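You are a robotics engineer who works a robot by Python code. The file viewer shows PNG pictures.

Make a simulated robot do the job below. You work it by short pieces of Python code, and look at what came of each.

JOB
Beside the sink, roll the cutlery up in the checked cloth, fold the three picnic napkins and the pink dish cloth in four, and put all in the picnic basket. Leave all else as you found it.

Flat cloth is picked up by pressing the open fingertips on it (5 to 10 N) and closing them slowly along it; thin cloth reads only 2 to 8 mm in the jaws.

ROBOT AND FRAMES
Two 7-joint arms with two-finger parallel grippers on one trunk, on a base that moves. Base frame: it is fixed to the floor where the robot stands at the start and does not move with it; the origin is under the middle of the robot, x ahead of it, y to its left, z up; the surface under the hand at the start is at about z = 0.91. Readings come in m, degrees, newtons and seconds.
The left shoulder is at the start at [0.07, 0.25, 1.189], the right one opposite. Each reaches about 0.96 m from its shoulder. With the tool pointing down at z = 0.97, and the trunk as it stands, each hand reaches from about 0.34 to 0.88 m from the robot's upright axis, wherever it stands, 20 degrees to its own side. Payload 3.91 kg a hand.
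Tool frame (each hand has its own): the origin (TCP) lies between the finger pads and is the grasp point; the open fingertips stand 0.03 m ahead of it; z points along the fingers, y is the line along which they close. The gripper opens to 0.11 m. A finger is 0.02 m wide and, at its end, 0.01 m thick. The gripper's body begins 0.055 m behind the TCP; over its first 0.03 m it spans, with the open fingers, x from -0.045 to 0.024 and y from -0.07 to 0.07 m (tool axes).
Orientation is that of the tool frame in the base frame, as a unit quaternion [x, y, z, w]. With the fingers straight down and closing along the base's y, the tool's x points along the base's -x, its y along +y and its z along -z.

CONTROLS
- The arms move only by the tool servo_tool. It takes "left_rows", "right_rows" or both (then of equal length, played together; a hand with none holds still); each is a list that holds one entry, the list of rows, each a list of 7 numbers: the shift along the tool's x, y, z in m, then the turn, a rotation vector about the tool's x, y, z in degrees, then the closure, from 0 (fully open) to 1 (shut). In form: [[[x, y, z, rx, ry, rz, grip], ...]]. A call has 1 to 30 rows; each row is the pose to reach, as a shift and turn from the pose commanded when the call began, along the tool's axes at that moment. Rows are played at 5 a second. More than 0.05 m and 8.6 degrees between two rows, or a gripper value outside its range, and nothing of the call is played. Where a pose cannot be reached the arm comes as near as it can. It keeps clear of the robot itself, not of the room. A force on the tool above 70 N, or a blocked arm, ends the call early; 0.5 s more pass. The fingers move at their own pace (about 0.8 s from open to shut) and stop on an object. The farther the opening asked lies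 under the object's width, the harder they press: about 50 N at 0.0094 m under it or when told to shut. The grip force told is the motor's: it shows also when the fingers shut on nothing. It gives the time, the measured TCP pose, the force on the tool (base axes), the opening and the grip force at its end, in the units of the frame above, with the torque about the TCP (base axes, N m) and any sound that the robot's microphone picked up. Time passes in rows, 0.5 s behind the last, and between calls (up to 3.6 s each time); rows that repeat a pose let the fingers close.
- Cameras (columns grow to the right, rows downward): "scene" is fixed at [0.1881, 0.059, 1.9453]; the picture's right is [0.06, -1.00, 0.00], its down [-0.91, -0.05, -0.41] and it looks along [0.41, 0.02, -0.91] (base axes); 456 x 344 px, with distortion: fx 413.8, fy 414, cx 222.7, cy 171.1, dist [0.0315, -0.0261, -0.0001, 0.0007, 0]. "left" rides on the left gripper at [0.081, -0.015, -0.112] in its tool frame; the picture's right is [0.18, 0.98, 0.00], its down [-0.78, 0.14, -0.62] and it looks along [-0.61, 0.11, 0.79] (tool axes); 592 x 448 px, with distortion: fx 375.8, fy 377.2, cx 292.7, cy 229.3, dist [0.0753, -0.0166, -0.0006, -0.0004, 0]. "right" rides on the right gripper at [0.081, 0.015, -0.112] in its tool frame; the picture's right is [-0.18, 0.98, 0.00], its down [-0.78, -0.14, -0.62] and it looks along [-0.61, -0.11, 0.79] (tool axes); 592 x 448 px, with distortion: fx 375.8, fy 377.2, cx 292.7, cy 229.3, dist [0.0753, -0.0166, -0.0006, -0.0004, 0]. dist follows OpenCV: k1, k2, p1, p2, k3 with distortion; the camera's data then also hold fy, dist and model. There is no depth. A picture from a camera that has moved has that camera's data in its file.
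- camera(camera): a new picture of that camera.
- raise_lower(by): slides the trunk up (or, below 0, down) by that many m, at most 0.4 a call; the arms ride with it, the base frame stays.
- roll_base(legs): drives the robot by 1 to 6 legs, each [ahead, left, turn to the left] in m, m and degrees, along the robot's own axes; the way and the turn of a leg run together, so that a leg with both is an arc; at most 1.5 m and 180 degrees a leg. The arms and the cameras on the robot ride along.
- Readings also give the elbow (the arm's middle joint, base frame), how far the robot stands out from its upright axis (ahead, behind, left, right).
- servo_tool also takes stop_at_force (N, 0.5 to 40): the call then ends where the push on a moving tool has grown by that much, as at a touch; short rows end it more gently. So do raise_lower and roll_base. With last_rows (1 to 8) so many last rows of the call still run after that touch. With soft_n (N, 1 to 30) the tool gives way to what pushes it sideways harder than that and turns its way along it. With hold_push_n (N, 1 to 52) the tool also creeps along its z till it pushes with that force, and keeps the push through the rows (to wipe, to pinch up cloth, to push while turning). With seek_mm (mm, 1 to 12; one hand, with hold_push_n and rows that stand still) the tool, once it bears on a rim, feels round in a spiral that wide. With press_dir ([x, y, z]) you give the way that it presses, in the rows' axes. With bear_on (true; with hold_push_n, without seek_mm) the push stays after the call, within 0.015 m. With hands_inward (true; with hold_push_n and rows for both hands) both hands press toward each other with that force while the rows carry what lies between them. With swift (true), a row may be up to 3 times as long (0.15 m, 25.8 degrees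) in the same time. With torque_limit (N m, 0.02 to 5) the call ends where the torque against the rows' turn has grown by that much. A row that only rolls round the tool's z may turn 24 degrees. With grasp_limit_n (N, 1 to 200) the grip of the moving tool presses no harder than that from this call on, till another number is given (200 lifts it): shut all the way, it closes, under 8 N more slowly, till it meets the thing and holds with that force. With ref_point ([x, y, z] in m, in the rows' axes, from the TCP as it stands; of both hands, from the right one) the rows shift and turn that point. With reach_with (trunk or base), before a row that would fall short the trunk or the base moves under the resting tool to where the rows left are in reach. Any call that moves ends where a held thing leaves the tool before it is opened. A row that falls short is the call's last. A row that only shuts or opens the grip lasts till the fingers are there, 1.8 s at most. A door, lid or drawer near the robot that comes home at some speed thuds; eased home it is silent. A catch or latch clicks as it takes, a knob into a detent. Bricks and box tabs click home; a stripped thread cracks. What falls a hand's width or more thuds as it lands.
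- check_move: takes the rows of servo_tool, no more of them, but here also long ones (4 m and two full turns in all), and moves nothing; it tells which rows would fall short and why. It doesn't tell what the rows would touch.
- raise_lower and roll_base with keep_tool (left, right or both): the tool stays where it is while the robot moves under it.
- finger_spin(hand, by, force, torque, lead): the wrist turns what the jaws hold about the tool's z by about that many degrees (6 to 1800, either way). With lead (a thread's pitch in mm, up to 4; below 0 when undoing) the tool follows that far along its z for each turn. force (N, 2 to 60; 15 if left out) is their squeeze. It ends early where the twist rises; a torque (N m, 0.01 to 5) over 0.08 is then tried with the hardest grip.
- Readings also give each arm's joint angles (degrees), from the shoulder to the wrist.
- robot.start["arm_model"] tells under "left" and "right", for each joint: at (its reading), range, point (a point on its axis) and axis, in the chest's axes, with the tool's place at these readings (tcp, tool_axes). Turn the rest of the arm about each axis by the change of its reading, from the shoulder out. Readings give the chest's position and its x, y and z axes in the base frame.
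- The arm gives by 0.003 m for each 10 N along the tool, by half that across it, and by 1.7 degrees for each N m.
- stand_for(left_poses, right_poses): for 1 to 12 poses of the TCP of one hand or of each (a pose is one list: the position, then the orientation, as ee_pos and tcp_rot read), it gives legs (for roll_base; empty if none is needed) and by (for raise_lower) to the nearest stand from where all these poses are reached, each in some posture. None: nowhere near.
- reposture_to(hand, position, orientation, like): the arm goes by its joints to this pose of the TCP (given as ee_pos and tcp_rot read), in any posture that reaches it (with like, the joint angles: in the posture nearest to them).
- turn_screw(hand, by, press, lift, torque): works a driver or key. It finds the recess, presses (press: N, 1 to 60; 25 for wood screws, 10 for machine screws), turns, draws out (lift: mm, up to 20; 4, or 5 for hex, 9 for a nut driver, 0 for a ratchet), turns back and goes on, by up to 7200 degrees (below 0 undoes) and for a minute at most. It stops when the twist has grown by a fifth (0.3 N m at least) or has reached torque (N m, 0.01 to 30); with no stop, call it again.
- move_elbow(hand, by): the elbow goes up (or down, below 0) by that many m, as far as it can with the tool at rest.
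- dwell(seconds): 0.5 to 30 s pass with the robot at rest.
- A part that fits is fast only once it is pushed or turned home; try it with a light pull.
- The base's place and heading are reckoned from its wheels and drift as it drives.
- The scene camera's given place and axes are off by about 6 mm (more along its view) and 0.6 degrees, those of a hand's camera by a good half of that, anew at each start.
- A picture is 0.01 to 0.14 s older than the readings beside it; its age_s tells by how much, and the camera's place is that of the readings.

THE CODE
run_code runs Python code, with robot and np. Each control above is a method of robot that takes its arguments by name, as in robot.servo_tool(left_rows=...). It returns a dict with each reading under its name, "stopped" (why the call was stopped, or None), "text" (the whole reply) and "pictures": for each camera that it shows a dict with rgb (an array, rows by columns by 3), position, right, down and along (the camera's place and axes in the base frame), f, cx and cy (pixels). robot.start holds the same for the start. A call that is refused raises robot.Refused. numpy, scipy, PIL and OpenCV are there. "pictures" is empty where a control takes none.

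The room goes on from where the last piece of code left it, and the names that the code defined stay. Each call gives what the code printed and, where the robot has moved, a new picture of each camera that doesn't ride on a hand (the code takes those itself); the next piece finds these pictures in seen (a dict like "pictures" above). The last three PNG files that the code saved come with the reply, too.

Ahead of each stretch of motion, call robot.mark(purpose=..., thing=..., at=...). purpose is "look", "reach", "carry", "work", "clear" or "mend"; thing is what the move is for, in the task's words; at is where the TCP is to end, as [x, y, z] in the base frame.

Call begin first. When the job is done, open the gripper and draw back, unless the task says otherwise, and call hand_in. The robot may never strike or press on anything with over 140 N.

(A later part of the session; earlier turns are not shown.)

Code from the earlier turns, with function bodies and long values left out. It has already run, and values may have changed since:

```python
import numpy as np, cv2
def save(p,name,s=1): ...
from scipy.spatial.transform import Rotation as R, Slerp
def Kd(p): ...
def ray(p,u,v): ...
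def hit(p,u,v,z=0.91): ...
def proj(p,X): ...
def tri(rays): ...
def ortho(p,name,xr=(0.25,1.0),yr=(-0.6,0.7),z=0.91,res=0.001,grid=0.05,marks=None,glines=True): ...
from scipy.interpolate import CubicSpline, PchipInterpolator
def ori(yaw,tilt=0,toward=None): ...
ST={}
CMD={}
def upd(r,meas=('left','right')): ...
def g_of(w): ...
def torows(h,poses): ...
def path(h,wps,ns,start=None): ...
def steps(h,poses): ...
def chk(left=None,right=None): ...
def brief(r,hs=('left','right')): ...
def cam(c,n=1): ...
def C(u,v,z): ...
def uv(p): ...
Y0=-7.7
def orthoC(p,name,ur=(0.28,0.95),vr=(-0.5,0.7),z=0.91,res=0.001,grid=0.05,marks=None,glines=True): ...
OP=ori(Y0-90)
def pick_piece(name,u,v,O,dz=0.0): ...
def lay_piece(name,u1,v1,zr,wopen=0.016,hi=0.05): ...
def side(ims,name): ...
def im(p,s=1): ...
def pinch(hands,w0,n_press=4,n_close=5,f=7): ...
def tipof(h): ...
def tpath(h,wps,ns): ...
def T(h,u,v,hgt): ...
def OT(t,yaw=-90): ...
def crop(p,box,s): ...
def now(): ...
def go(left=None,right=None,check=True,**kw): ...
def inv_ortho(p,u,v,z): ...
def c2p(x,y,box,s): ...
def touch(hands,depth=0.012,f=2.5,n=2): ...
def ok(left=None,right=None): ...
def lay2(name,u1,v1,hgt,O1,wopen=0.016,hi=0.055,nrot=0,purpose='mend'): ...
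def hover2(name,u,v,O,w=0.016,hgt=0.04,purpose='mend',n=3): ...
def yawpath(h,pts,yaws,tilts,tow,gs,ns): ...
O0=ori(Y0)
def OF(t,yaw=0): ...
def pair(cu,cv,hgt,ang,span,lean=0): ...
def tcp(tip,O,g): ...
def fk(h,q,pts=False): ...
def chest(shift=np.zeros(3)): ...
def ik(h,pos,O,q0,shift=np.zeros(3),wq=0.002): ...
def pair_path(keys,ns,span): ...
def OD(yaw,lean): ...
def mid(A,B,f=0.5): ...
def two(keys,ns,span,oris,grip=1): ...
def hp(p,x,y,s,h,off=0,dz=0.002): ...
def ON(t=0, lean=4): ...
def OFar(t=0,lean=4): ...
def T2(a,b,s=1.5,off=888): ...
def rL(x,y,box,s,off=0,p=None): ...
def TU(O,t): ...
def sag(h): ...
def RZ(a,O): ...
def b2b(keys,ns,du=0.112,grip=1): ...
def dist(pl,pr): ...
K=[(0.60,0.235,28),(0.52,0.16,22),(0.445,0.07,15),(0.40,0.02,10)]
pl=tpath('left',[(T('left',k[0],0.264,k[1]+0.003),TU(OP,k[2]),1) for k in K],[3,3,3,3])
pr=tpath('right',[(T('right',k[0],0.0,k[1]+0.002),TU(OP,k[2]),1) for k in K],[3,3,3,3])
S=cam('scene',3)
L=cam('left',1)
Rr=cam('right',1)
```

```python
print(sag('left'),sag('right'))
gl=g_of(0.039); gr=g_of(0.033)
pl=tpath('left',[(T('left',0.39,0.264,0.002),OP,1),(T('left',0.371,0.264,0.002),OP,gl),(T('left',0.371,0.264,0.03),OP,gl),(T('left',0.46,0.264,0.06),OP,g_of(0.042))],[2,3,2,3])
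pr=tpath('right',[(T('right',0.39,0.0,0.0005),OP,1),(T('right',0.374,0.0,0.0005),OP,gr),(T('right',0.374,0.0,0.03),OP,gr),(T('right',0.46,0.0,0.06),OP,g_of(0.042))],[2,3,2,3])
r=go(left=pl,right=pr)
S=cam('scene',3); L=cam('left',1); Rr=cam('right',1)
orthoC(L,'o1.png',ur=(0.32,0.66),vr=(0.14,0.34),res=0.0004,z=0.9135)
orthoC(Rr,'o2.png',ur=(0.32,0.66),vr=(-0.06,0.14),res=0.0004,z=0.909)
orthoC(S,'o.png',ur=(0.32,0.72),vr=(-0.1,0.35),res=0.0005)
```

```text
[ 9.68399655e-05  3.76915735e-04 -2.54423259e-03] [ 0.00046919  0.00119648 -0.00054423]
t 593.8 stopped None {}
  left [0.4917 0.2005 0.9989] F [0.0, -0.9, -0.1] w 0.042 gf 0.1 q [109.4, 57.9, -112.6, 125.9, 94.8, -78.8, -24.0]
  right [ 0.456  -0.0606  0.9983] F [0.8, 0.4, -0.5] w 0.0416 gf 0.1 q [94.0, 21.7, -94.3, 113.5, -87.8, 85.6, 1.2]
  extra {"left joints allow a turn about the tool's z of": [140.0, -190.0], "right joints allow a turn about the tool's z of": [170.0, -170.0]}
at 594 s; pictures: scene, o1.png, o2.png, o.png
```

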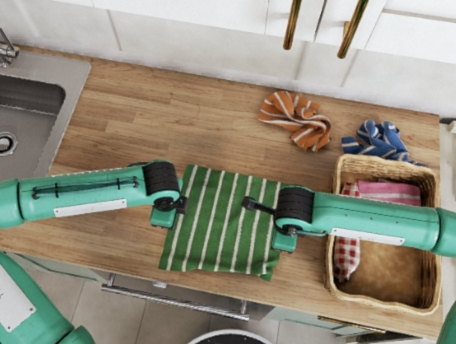

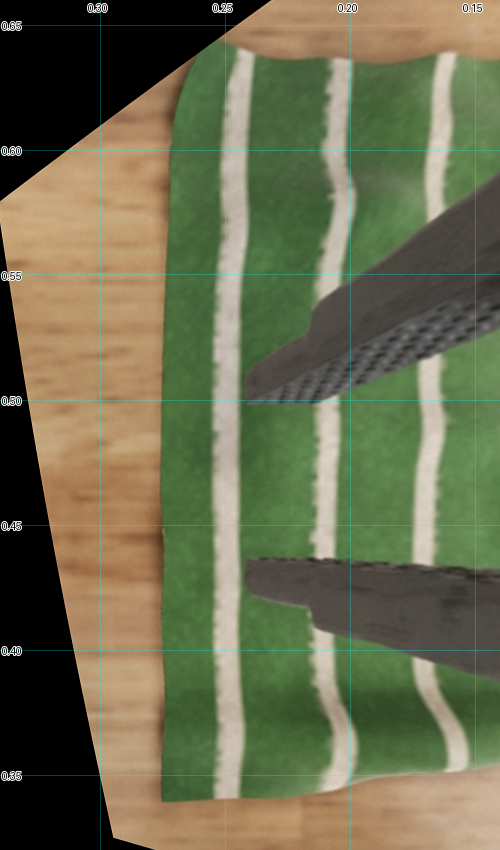

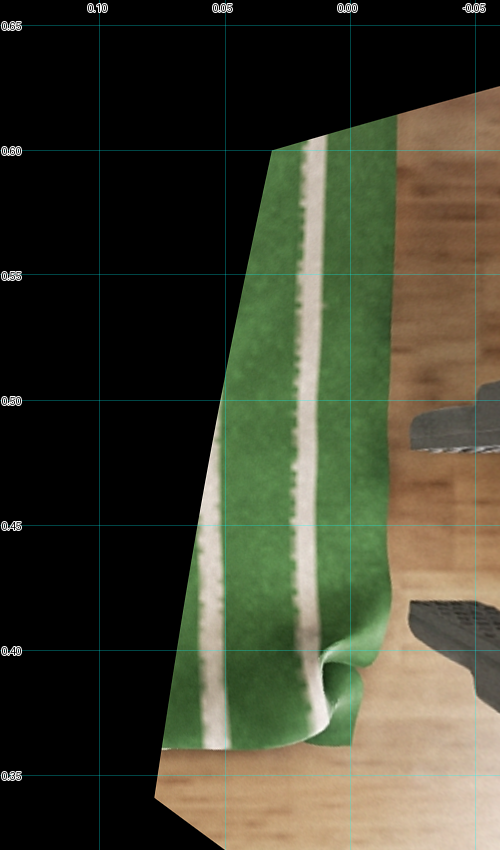

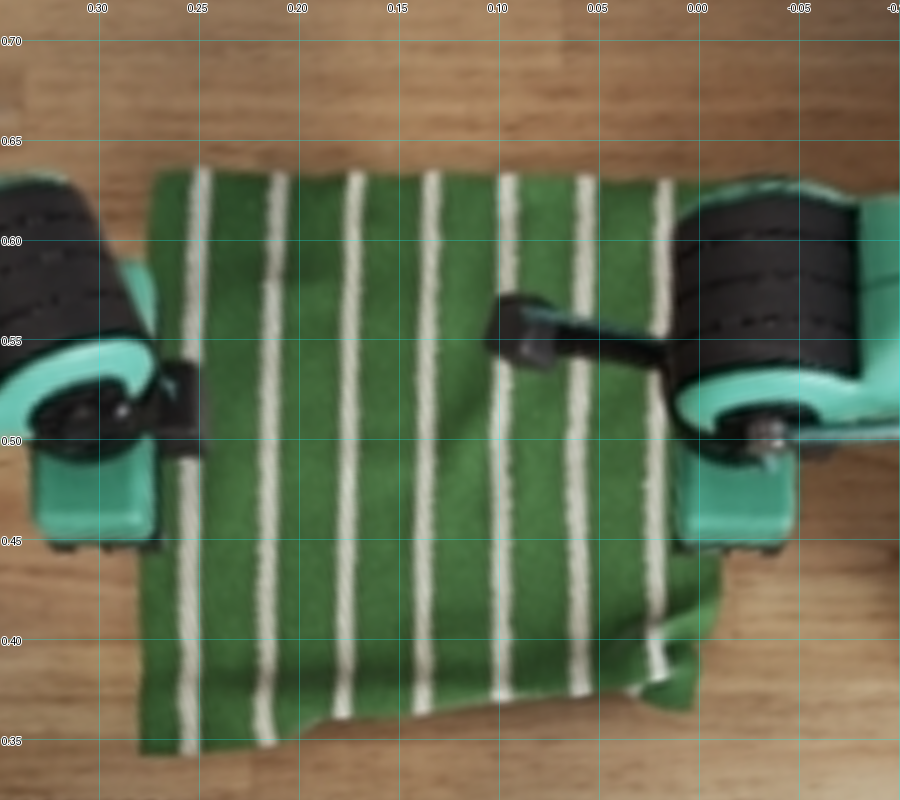

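```python
robot.mark(purpose='reach',thing='green napkin',at=list(T('right',0.618,0.137,0.03)))
g=g_of(0.042); Oy=ori(Y0-1)
pl=tpath('left',[(T('left',0.40,0.20,0.06),ori(Y0-45),g),(T('left',0.37,0.143,0.035),Oy,g),(T('left',0.366,0.142,0.0005),Oy,g)],[6,6,3])
pr=tpath('right',[(T('right',0.58,0.04,0.06),ori(Y0-45),g),(T('right',0.617,0.135,0.03),Oy,g),(T('right',0.617,0.137,-0.0005),Oy,g)],[6,6,3])
chk(pl,pr)
r=go(left=pl,right=pr)
L=cam('left',1); Rr=cam('right',1)
side([im(Rr,1.3),im(L,1.3)],'h.png')
```

```text
left 15 rows, max step 0.017 m 7.5 deg
right 15 rows, max step 0.026 m 7.5 deg
every row is in reach
t 597.2 stopped None {}
  left [0.3823 0.0917 0.9428] F [0.3, 0.3, 9.8] w 0.042 gf 0.2 q [103.7, 37.6, -115.6, 136.8, 85.0, -70.3, 97.1]
  right [0.6303 0.0544 0.939 ] F [1.8, 1.1, 4.5] w 0.0416 gf 0.1 q [87.5, -3.1, -95.8, 66.2, -90.1, 83.7, -109.7]
  extra {"left joints allow a turn about the tool's z of": [270.0, -70.0], "right joints allow a turn about the tool's z of": [280.0, -60.0]}
at 597 s; pictures: scene, h.png
```

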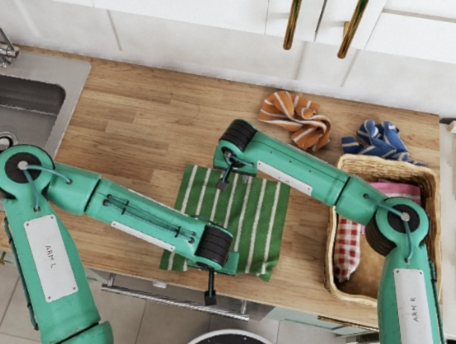

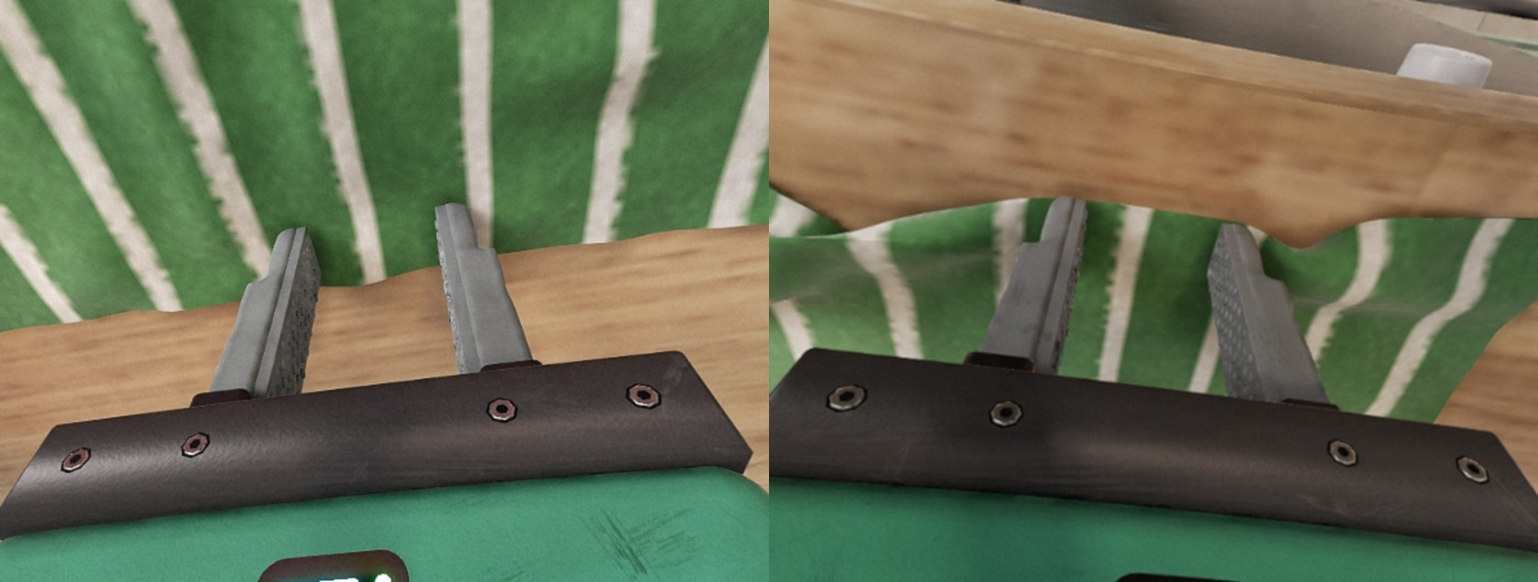

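```python
robot.mark(purpose='work',thing='green napkin',at=list(T('left',0.60,0.2555,0.19)))
r=pinch(['left','right'],0.042,n_press=1,n_close=3,f=7)
def pairY(keys,ns,span,grip=1):
    """keys: (uc,vc,h,yaw,tilt toward U); yaw 0: left near, right far; yaw -90: side by side"""
    t=np.concatenate([[0],np.cumsum(ns)]); K=PchipInterpolator(t,np.array(keys,float))(np.arange(1,t[-1]+1))
    pl=[];pr=[]
    for uc,vc,hh,yw,tl in K:
        d=R.from_euler('z',yw,degrees=True).apply([span/2,0,0]); O=TU(ori(Y0+yw),tl)
        pl.append(tcp(T('left',uc-d[0],vc-d[1],hh+0.002),O,grip)); pr.append(tcp(T('right',uc+d[0],vc+d[1],hh+0.002),O,grip))
    return pl,pr
if min(r['left_grip_width'],r['right_grip_width'])>0.001:
    pl,pr=pairY([(0.4915,0.1395,0,-1,0),(0.50,0.138,0.09,-10,0),(0.55,0.135,0.16,-50,0),(0.60,0.13,0.165,-90,0)],[4,6,6],0.251)
    r=go(left=pl,right=pr)
S=cam('scene',1); L=cam('left',1); Rr=cam('right',1)
side([im(Rr,1.3),im(L,1.3)],'h.png'); side([crop(S,(130,120,330,280),4)],'s.png')
```

```text
t 604.0 stopped None {}
  left [0.3826 0.0913 0.9428] F [0.0, 0.4, 8.6] w 0.0086 gf 25.3 q [103.6, 37.7, -115.4, 136.9, 84.6, -70.5, 97.4]
  right [0.6304 0.0543 0.9391] F [0.6, -0.4, 6.0] w 0.0018 gf 50.1 q [87.5, -3.1, -95.7, 66.2, -90.0, 83.7, -109.7]
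  extra {'left_mean force': [0.03, -0.55, 6.9], 'right_mean force': [0.36, -0.08, 6.84], "left joints allow a turn about the tool's z of": [270.0, -70.0], "right joints allow a turn about the tool's z of": [280.0, -60.0]}
t 608.3 stopped None {}
  left [0.629  0.1723 1.1054] F [-0.2, -1.7, -0.3] w 0.0016 gf 49.8 q [109.5, 45.6, -101.0, 97.9, 103.8, -91.2, -38.7]
  right [ 0.5951 -0.0761  1.1013] F [1.3, 1.2, -0.5] w 0.0018 gf 50.0 q [101.6, 16.5, -90.7, 86.2, -79.3, 93.2, -20.5]
  extra {"left joints allow a turn about the tool's z of": [130.0, -220.0], "right joints allow a turn about the tool's z of": [220.0, -150.0]}
at 609 s; pictures: scene, h.png, s.png
```

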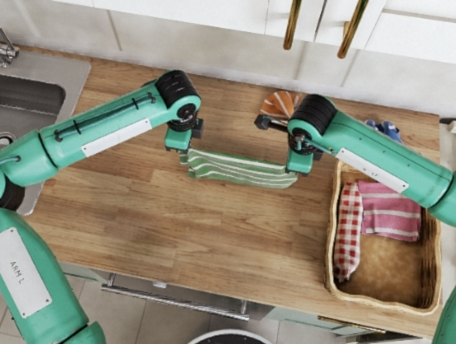

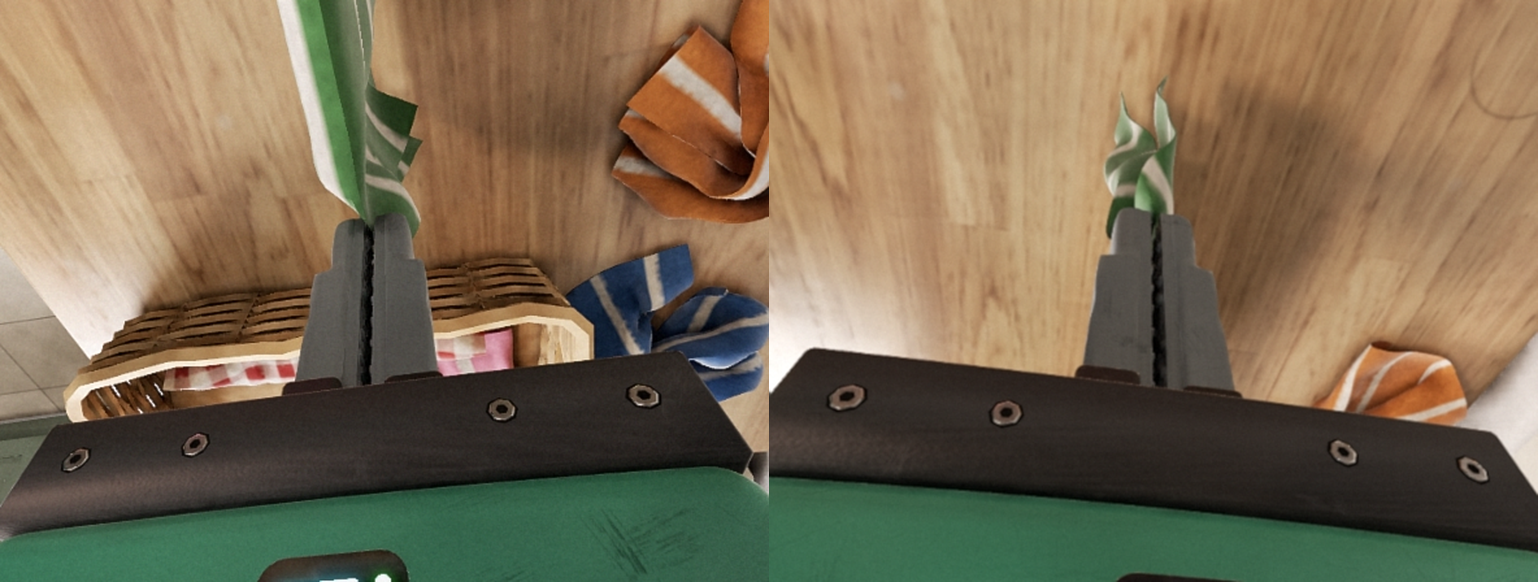

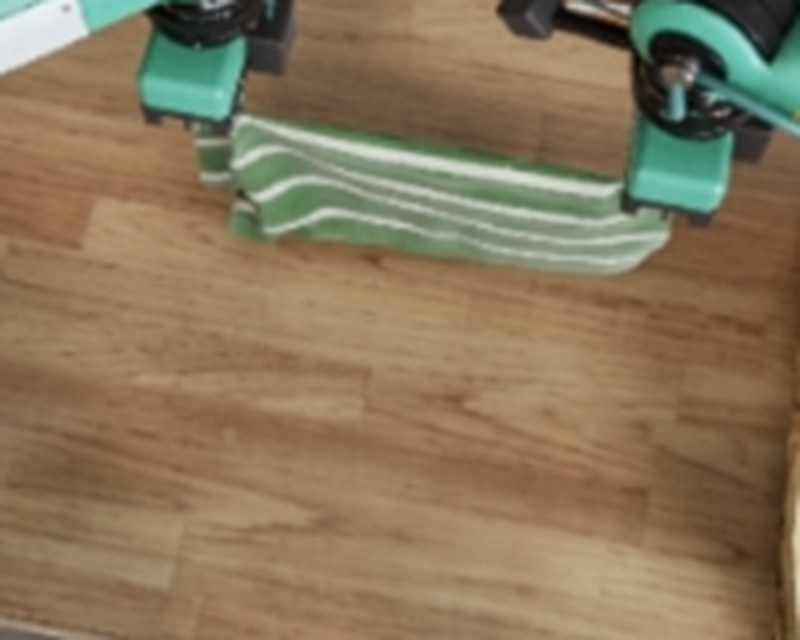

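```python
robot.mark(purpose='work',thing='green napkin',at=list(T('left',0.435,0.2555,0.04)))
pl,pr=pairY([(0.60,0.13,0.165,-90,0),(0.57,0.13,0.125,-90,3),(0.51,0.13,0.065,-90,10),(0.46,0.13,0.025,-90,17),(0.432,0.13,0.012,-90,20)],[2,3,2,2],0.251)
g=g_of(0.02)
pl2,pr2=pairY([(0.432,0.13,0.012,-90,20),(0.426,0.13,0.013,-90,20),(0.41,0.13,0.04,-90,12),(0.43,0.13,0.07,-90,0)],[2,2,2],0.251,grip=g)
r=go(left=pl+pl2,right=pr+pr2)
S=cam('scene',3); L=cam('left',1); Rr=cam('right',1)
orthoC(L,'o1.png',ur=(0.36,0.62),vr=(0.12,0.34),res=0.0003,z=0.9135)
orthoC(Rr,'o2.png',ur=(0.36,0.62),vr=(-0.07,0.15),res=0.0003,z=0.909)
orthoC(S,'o.png',ur=(0.32,0.72),vr=(-0.1,0.35),res=0.0005)
```

```text
t 612.7 stopped None {}
  left [0.4584 0.1962 1.0119] F [-0.3, -0.7, -0.3] w 0.0196 gf 0.0 q [105.7, 59.6, -105.6, 131.1, 94.8, -83.3, -19.6]
  right [ 0.4258 -0.0534  1.0066] F [0.7, 0.2, -0.6] w 0.0198 gf 0.0 q [96.4, 21.1, -95.2, 117.9, -86.3, 84.4, 5.9]
  extra {"left joints allow a turn about the tool's z of": [150.0, -190.0], "right joints allow a turn about the tool's z of": [210.0, -170.0]}
at 613 s; pictures: scene, o1.png, o2.png, o.png
```

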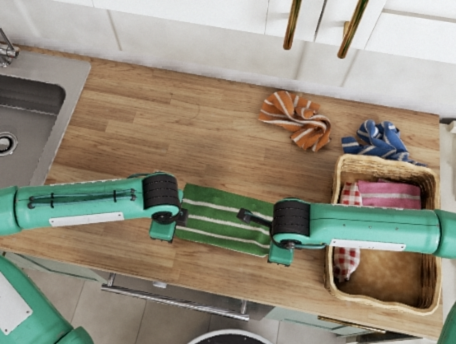

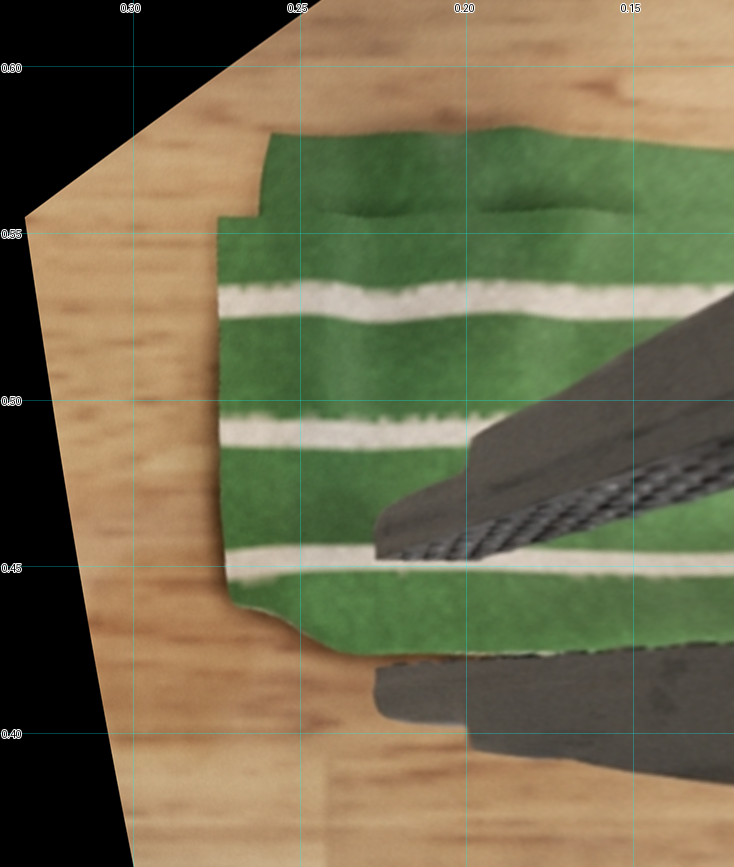

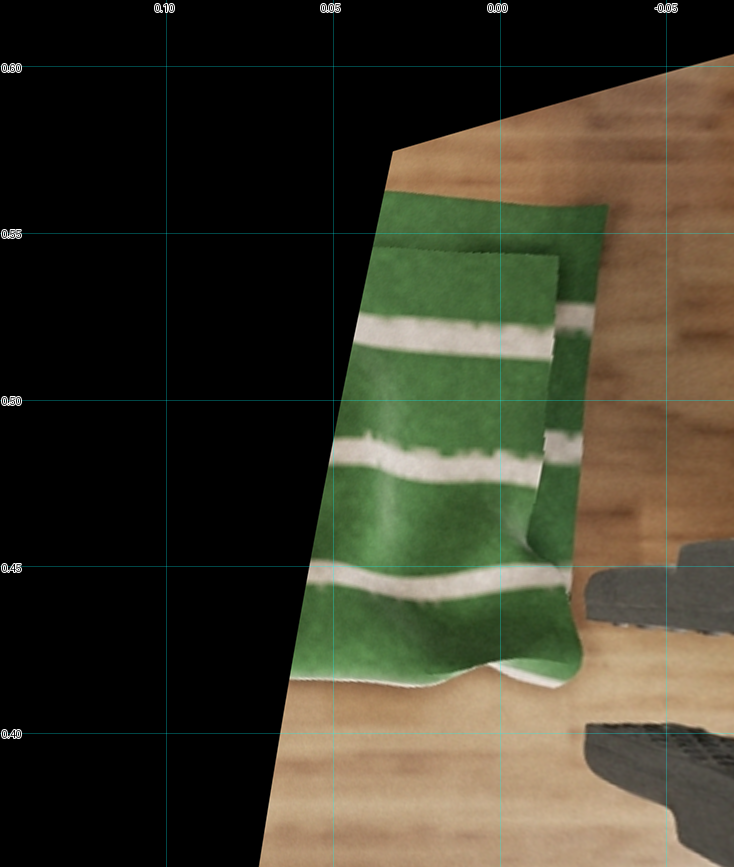

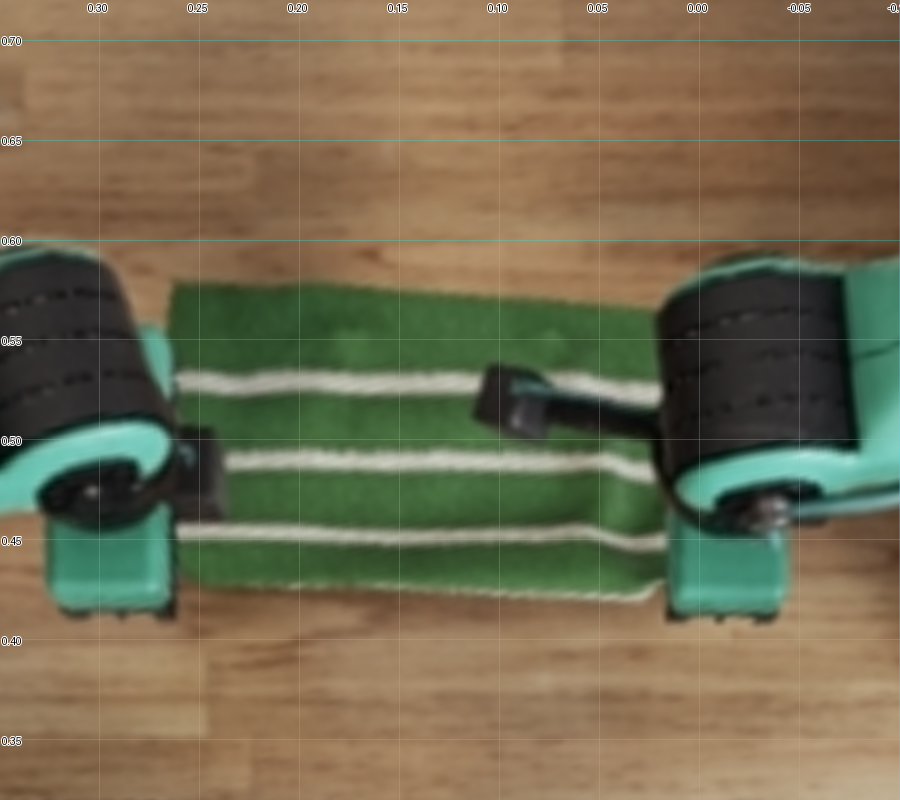

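```python
print(sag('left'),sag('right'))
robot.mark(purpose='reach',thing='green napkin',at=list(T('right',0.552,0.124,0.034)))
g=g_of(0.044); yw=-2
OFr=RZ(yw,OFar(0,6)); ONr=RZ(yw,ON())
pr=tpath('right',[(T('right',0.50,0.05,0.07),ori(Y0-140),g),(T('right',0.552,0.124,0.035),OFr,g),(T('right',0.552,0.124,0.003),OFr,g)],[7,7,3])
pl=tpath('left',[(T('left',0.43,0.25,0.06),ori(Y0-35),g),(T('left',0.435,0.135,0.035),ONr,g),(T('left',0.439,0.128,0.001),ONr,g)],[8,6,3])
chk(pl,pr)
r=go(left=pl,right=pr)
L=cam('left',1); Rr=cam('right',1)
side([im(Rr,1.3),im(L,1.3)],'h.png')
```

```text
[-0.00195625  0.00061785 -0.0026    ] [-0.00092571 -0.00024536 -0.0034    ]
left 17 rows, max step 0.027 m 6.9 deg
right 17 rows, max step 0.018 m 7.1 deg
every row is in reach
t 616.6 stopped None {}
  left [0.448  0.0688 0.9434] F [0.5, -1.8, 9.1] w 0.0436 gf 0.2 q [98.5, 37.0, -109.1, 127.5, 82.7, -74.6, 88.9]
  right [0.5663 0.0482 0.9397] F [1.2, 0.9, 6.3] w 0.0436 gf 0.1 q [90.4, 1.1, -99.6, 78.4, -82.1, 81.7, 77.7]
  extra {"left joints allow a turn about the tool's z of": [260.0, -80.0], "right joints allow a turn about the tool's z of": [120.0, -250.0]}
at 617 s; pictures: scene, h.png
```

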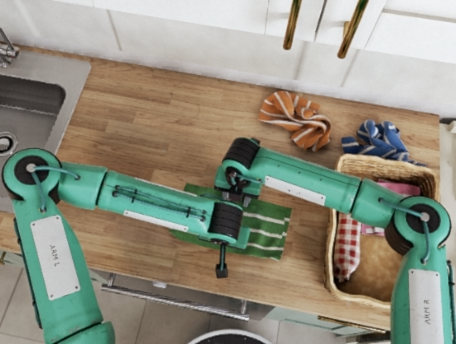

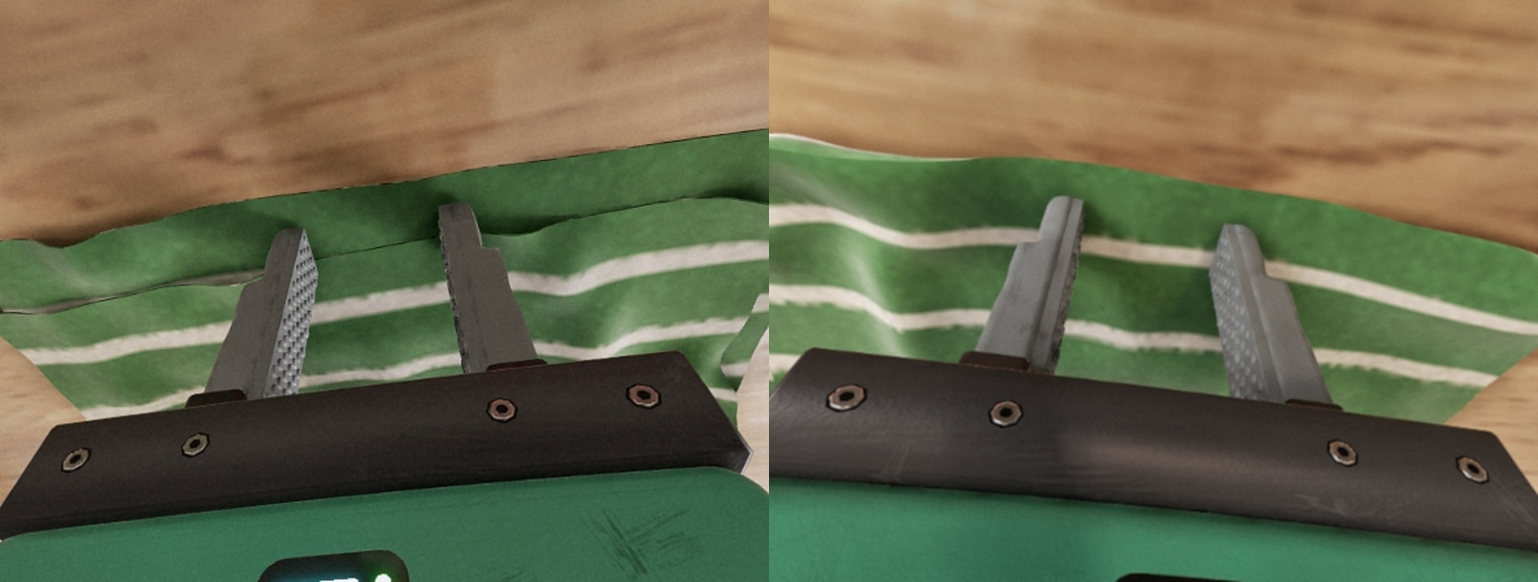

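```python
pr=tpath('right',[(T('right',0.549,0.124,0.011),OFr,g),(T('right',0.5455,0.124,0.009),OFr,g),(T('right',0.5455,0.124,0.0028),OFr,g)],[1,1,1])
pl=tpath('left',[(T('left',0.437,0.128,0.010),ONr,g),(T('left',0.434,0.128,0.008),ONr,g),(T('left',0.434,0.128,0.0018),ONr,g)],[1,1,1])
r=go(left=pl,right=pr)
Rr=cam('right',1); a=im(Rr,1.0)
robot.mark(purpose='work',thing='green napkin',at=list(T('right',0.52,0.11,0.22)))
r=pinch(['left','right'],0.044,n_press=1,n_close=3,f=7)
L=cam('left',1); Rr=cam('right',1)
side([a,im(Rr,1.0),im(L,1.0)],'h.png')
```

```text
t 617.6 stopped None {}
  left [0.4432 0.0697 0.9435] F [0.6, 0.1, 5.5] w 0.0436 gf 0.1 q [98.3, 37.1, -109.0, 128.3, 82.5, -74.9, 89.7]
  right [0.5595 0.049  0.9395] F [0.4, -0.2, 6.1] w 0.0438 gf 0.6 q [90.5, 1.3, -99.6, 79.7, -82.2, 81.6, 78.8]
  extra {"left joints allow a turn about the tool's z of": [260.0, -80.0], "right joints allow a turn about the tool's z of": [90.0, -250.0]}
t 620.4 stopped None {}
  left [0.4437 0.069  0.9433] F [0.4, -1.7, 7.1] w 0.0024 gf 49.9 q [98.2, 37.2, -108.8, 128.1, 82.7, -74.9, 89.5]
  right [0.5598 0.0491 0.9396] F [0.2, 0.4, 5.7] w 0.0026 gf 50.2 q [90.5, 1.2, -99.6, 79.5, -82.1, 81.8, 78.7]
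  extra {'left_mean force': [0.57, -1.22, 6.91], 'right_mean force': [0.0, 0.02, 6.74], "left joints allow a turn about the tool's z of": [260.0, -80.0], "right joints allow a turn about the tool's z of": [90.0, -250.0]}
at 620 s; pictures: scene, h.png
```

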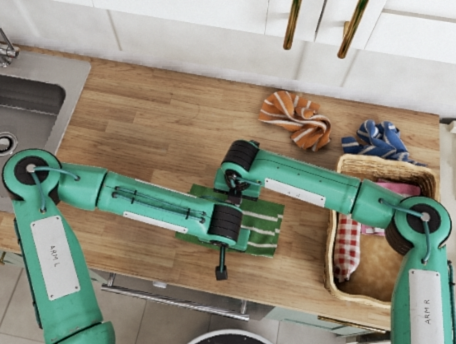

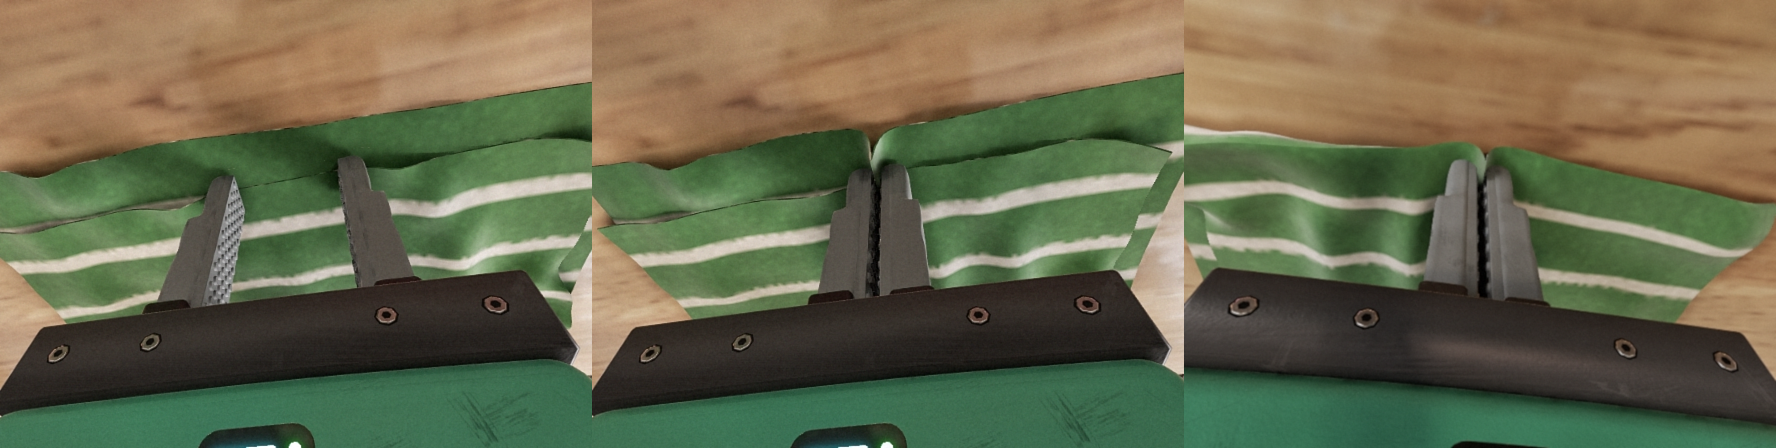

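```python
robot.mark(purpose='carry',thing='green napkin',at=list(T('right',0.497,-0.05,0.26)))
pl,pr=b2b([(0.487,0.124,0.08,0,-1.5),(0.445,0.06,0.23,0,0)],[4,5],du=0.1115)
r=go(left=pl,right=pr)
def roll(d,**kw):
    off={h:np.array(ST[h+'_ee_pos'])-CMD[h][0] for h in ('left','right')}
    r=robot.roll_base(legs=[[0,d,0]],**kw); upd(r)
    for h in off: CMD[h]=(CMD[h][0]-off[h],CMD[h][1])
    print('base',r['stopped'],r['robot x, y, heading'],uv(tipof('left')).round(4),uv(tipof('right')).round(4)); return r
r=roll(-0.10)
S=cam('scene',1); L=cam('left',1); Rr=cam('right',1)
side([im(Rr,1.3),im(L,1.3)],'h.png')
```

```text
t 623.4 stopped None {}
  left [0.39   0.0069 1.1693] F [-0.3, -1.1, -0.2] w 0.0024 gf 49.7 q [119.2, 27.6, -89.5, 124.0, 114.9, -88.2, 96.0]
  right [ 0.5055 -0.0093  1.1672] F [0.8, 0.3, -0.6] w 0.0024 gf 50.1 q [108.0, 11.9, -86.5, 93.0, -68.1, 96.4, 82.9]
  extra {"left joints allow a turn about the tool's z of": [170.0, -120.0], "right joints allow a turn about the tool's z of": [130.0, -170.0]}
base None [-0.0168, -0.0831, -8.1] [ 0.3885 -0.0377  1.1425] [ 0.4995 -0.0384  1.1403]
at 626 s; pictures: scene, h.png
```

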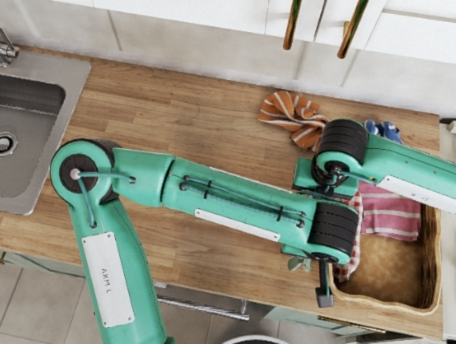

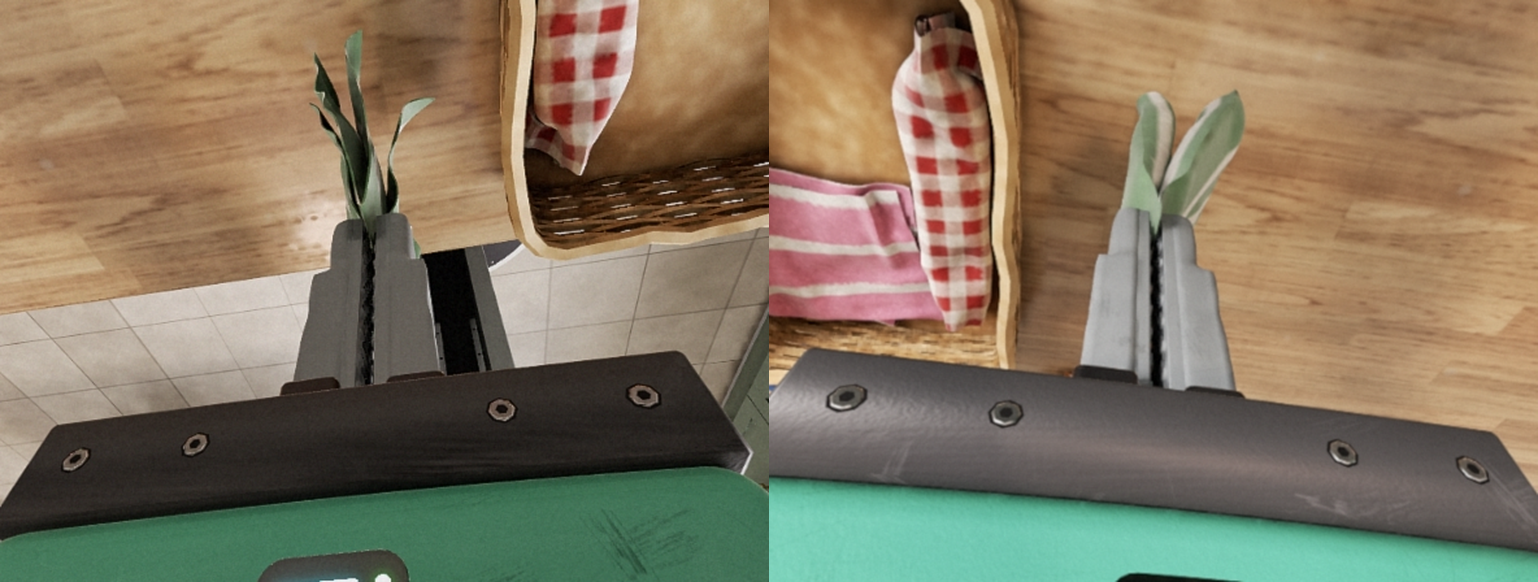

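```python
robot.mark(purpose='carry',thing='green napkin',at=list(T('right',0.497,-0.212,0.055)))
uc=0.442
pl,pr=b2b([(uc,-0.15,0.24,0,0),(uc,-0.30,0.235,0,0),(uc,-0.343,0.205,0,0),(uc,-0.335,0.16,0,0),(uc,-0.305,0.115,0,0),(uc,-0.265,0.068,0,0),(uc,-0.232,0.04,2,0),(uc,-0.212,0.027,3,0)],[3,5,3,2,2,3,2,2],du=0.1115)
chk(pl,pr)
r=go(left=pl,right=pr)
S=cam('scene',1); L=cam('left',1); Rr=cam('right',1)
side([im(Rr,1.3),im(L,1.3)],'h.png')
```

```text
left 22 rows, max step 0.040 m 1.0 deg
right 22 rows, max step 0.039 m 1.0 deg
every row is in reach
t 631.5 stopped None {}
  left [ 0.3515 -0.2616  0.9662] F [0.5, -0.9, -0.3] w 0.0024 gf 49.9 q [107.9, -5.1, -109.0, 107.5, 98.8, -69.8, 108.7]
  right [ 0.4678 -0.2782  0.9643] F [0.4, 0.4, -0.5] w 0.0024 gf 50.0 q [89.2, 38.6, -94.2, 113.0, -88.2, 84.1, 73.5]
  extra {"left joints allow a turn about the tool's z of": [170.0, -70.0], "right joints allow a turn about the tool's z of": [100.0, -170.0]}
at 632 s; pictures: scene, h.png
```

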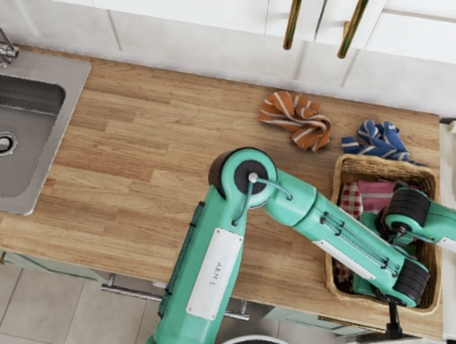

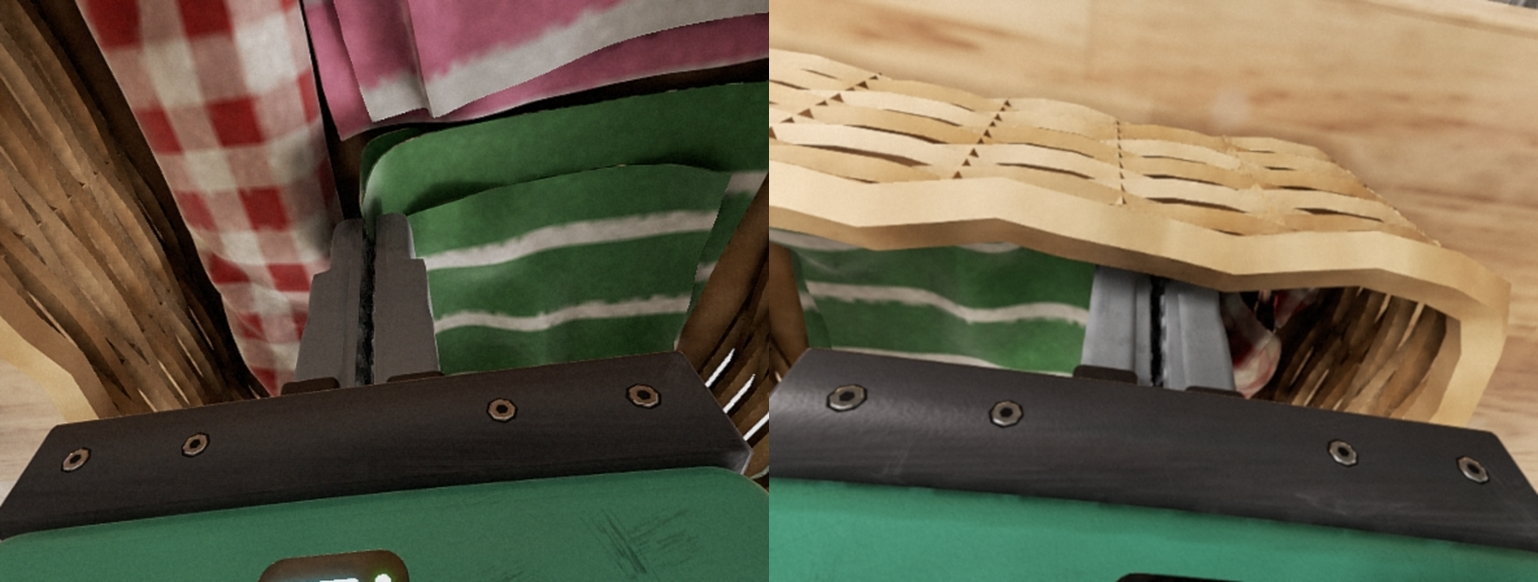

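```python
robot.mark(purpose='clear',thing='green napkin',at=list(T('right',0.497,-0.22,0.17)))
g=g_of(0.014)
pl,pr=b2b([(uc,-0.207,0.027,3,0,1),(uc,-0.209,0.028,3,0,g),(uc,-0.197,0.048,3,0,g),(uc,-0.22,0.14,0,0,g)],[1,2,2,3],du=0.1115)
r=go(left=pl,right=pr)
S=cam('scene',1); L=cam('left',2); Rr=cam('right',2)
side([im(Rr,1.4),im(L,1.4)],'h.png')
```

```text
t 634.3 stopped None {}
  left [ 0.3498 -0.2687  1.0797] F [0.2, -0.8, -0.2] w 0.0142 gf 0.1 q [115.2, -1.1, -98.3, 107.0, 108.1, -76.2, 104.8]
  right [ 0.4664 -0.2843  1.0773] F [1.1, 0.1, -0.1] w 0.0136 gf 0.0 q [98.5, 37.9, -88.1, 112.0, -77.8, 95.1, 74.4]
  extra {"left joints allow a turn about the tool's z of": [170.0, -100.0], "right joints allow a turn about the tool's z of": [100.0, -170.0]}
at 634 s; pictures: scene, h.png
```

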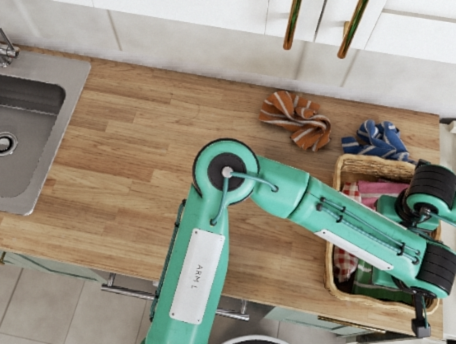

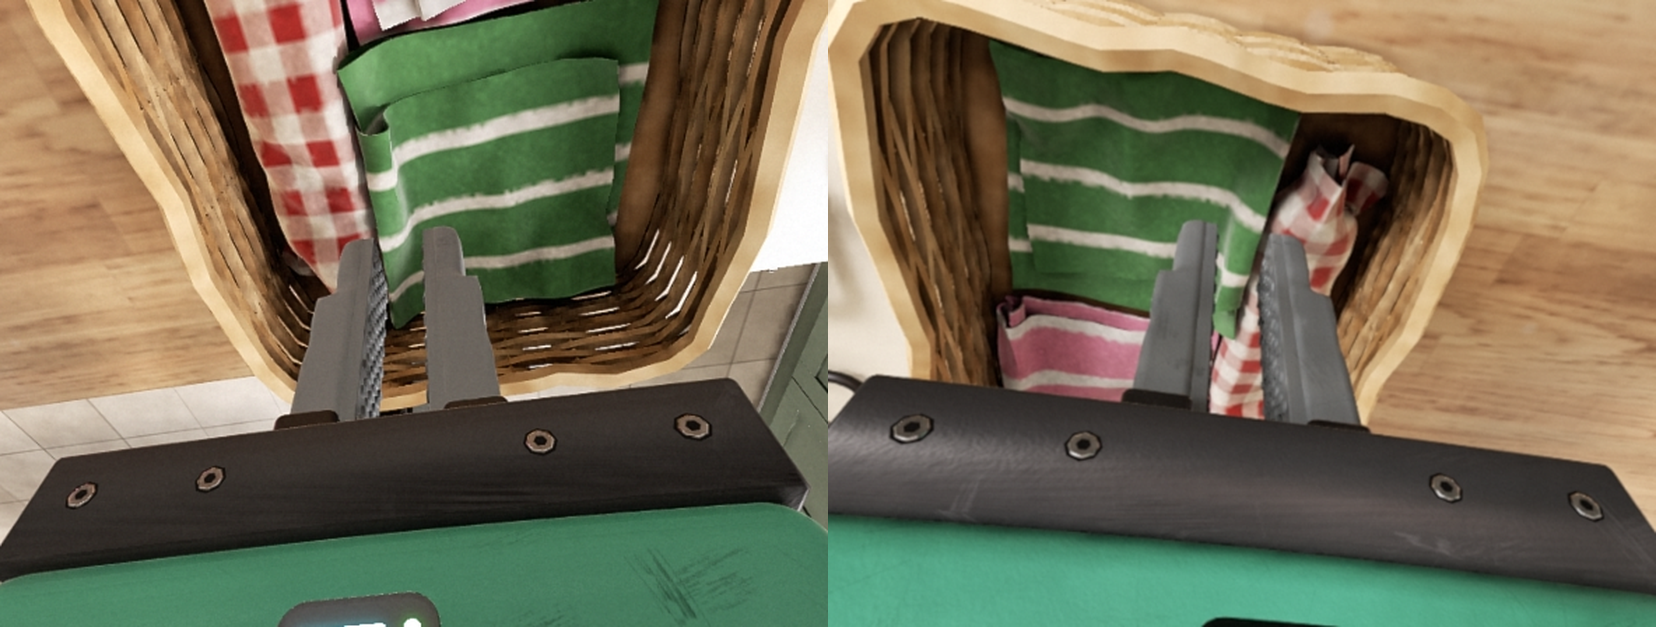

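```python
robot.mark(purpose='reach',thing='orange napkin',at=list(T('right',0.77,-0.04,0.14)))
g=g_of(0.038)
pl=tpath('left',[(T('left',0.42,-0.05,0.15),O0,g),(T('left',0.62,0.12,0.14),OF(10),g),(T('left',0.80,0.13,0.11),OF(22),g)],[5,7,8])
pr=tpath('right',[(T('right',0.53,-0.21,0.15),ori(Y0-155),g),(T('right',0.66,-0.14,0.14),OF(8,-95),g),(T('right',0.78,-0.06,0.11),OF(20,-40),g)],[4,8,8])
chk(pl,pr)
r=go(left=pl,right=pr)
S=cam('scene',3); L=cam('left',2); Rr=cam('right',2)
side([im(Rr,1.5),im(L,1.5)],'h.png')
side([crop(S,(310,130,456,330),5)],'s.png')
```

```text
left 20 rows, max step 0.043 m 1.5 deg
right 20 rows, max step 0.020 m 7.6 deg
every row is in reach
t 639.3 stopped None {}
  left [0.7987 0.0245 1.0471] F [0.1, -1.1, -0.1] w 0.0382 gf 0.1 q [103.3, 30.7, -107.7, 72.6, 88.9, -66.6, 43.7]
  right [ 0.7553 -0.1596  1.0436] F [0.9, 0.1, -0.4] w 0.0376 gf 0.1 q [94.9, 3.8, -93.3, 58.2, -101.1, 78.4, -84.4]
  extra {"left joints allow a turn about the tool's z of": [210.0, -130.0], "right joints allow a turn about the tool's z of": [260.0, -80.0]}
at 639 s; pictures: scene, h.png, s.png
```

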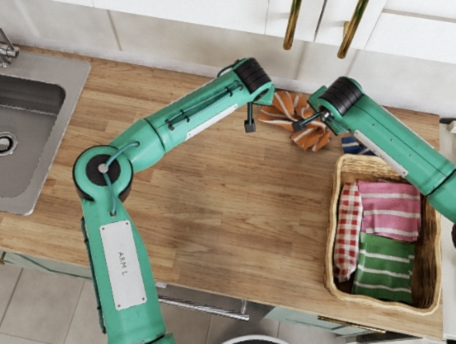

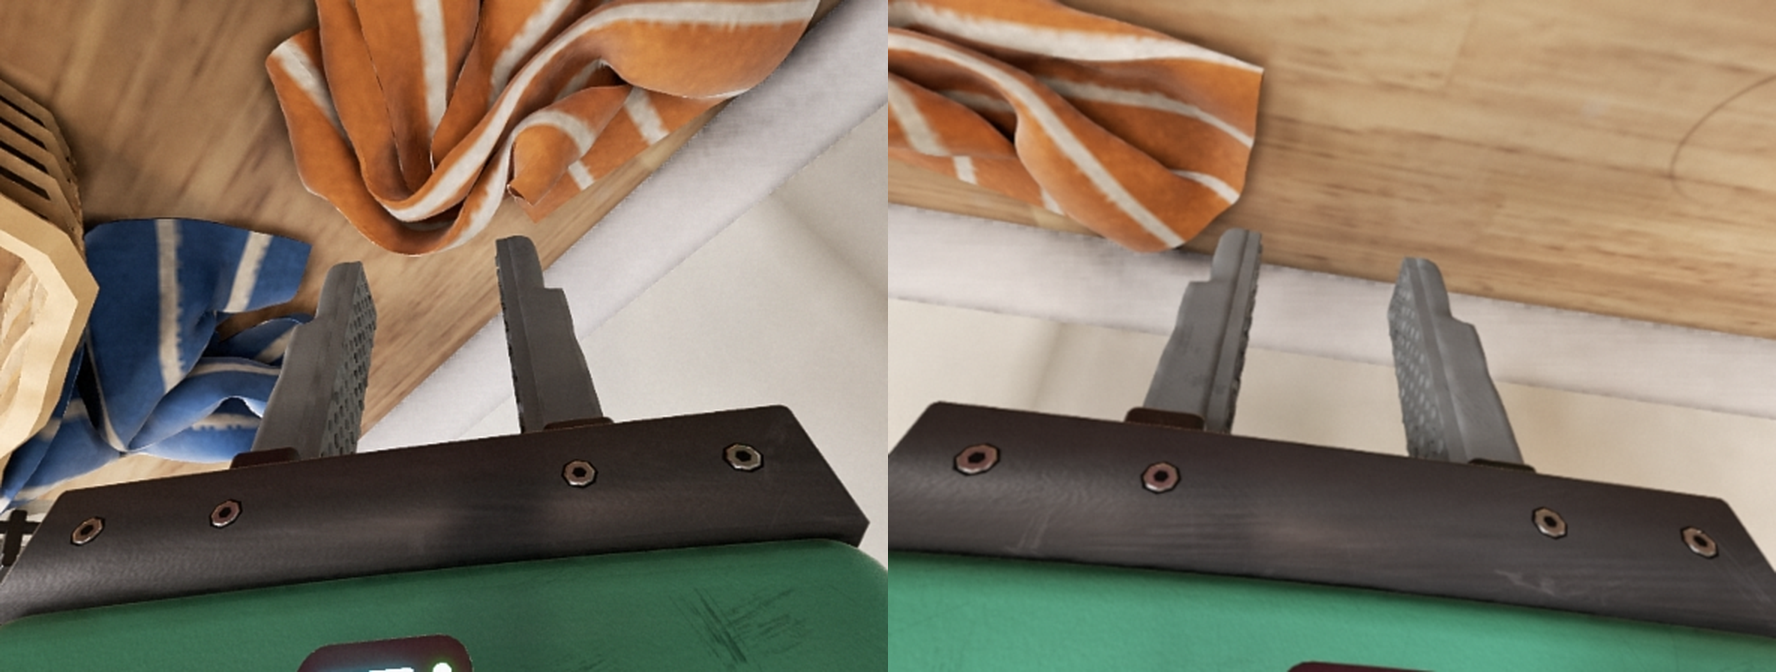

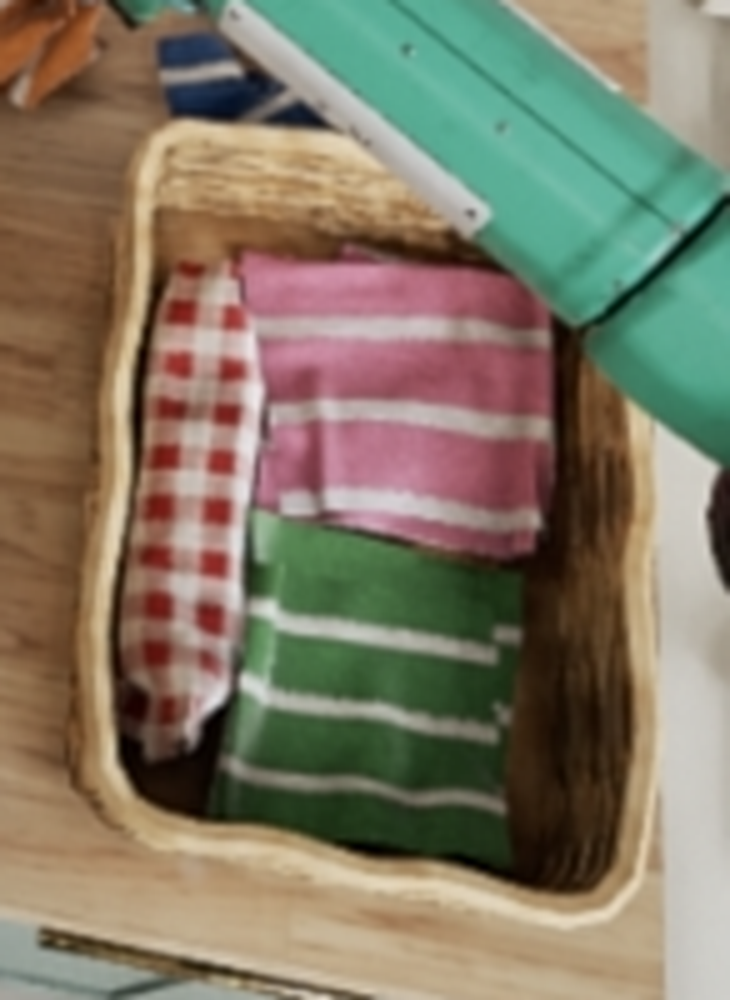

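```python
L=cam('left',3); Rr=cam('right',3)
side([crop(Rr,(160,0,560,190),3.5)],'h.png')
side([crop(L,(0,0,270,190),4)],'h2.png')
side([crop(seen['scene'],(250,85,345,160),9)],'s.png')
```

```text
at 639 s; pictures: h.png, h2.png, s.png
```

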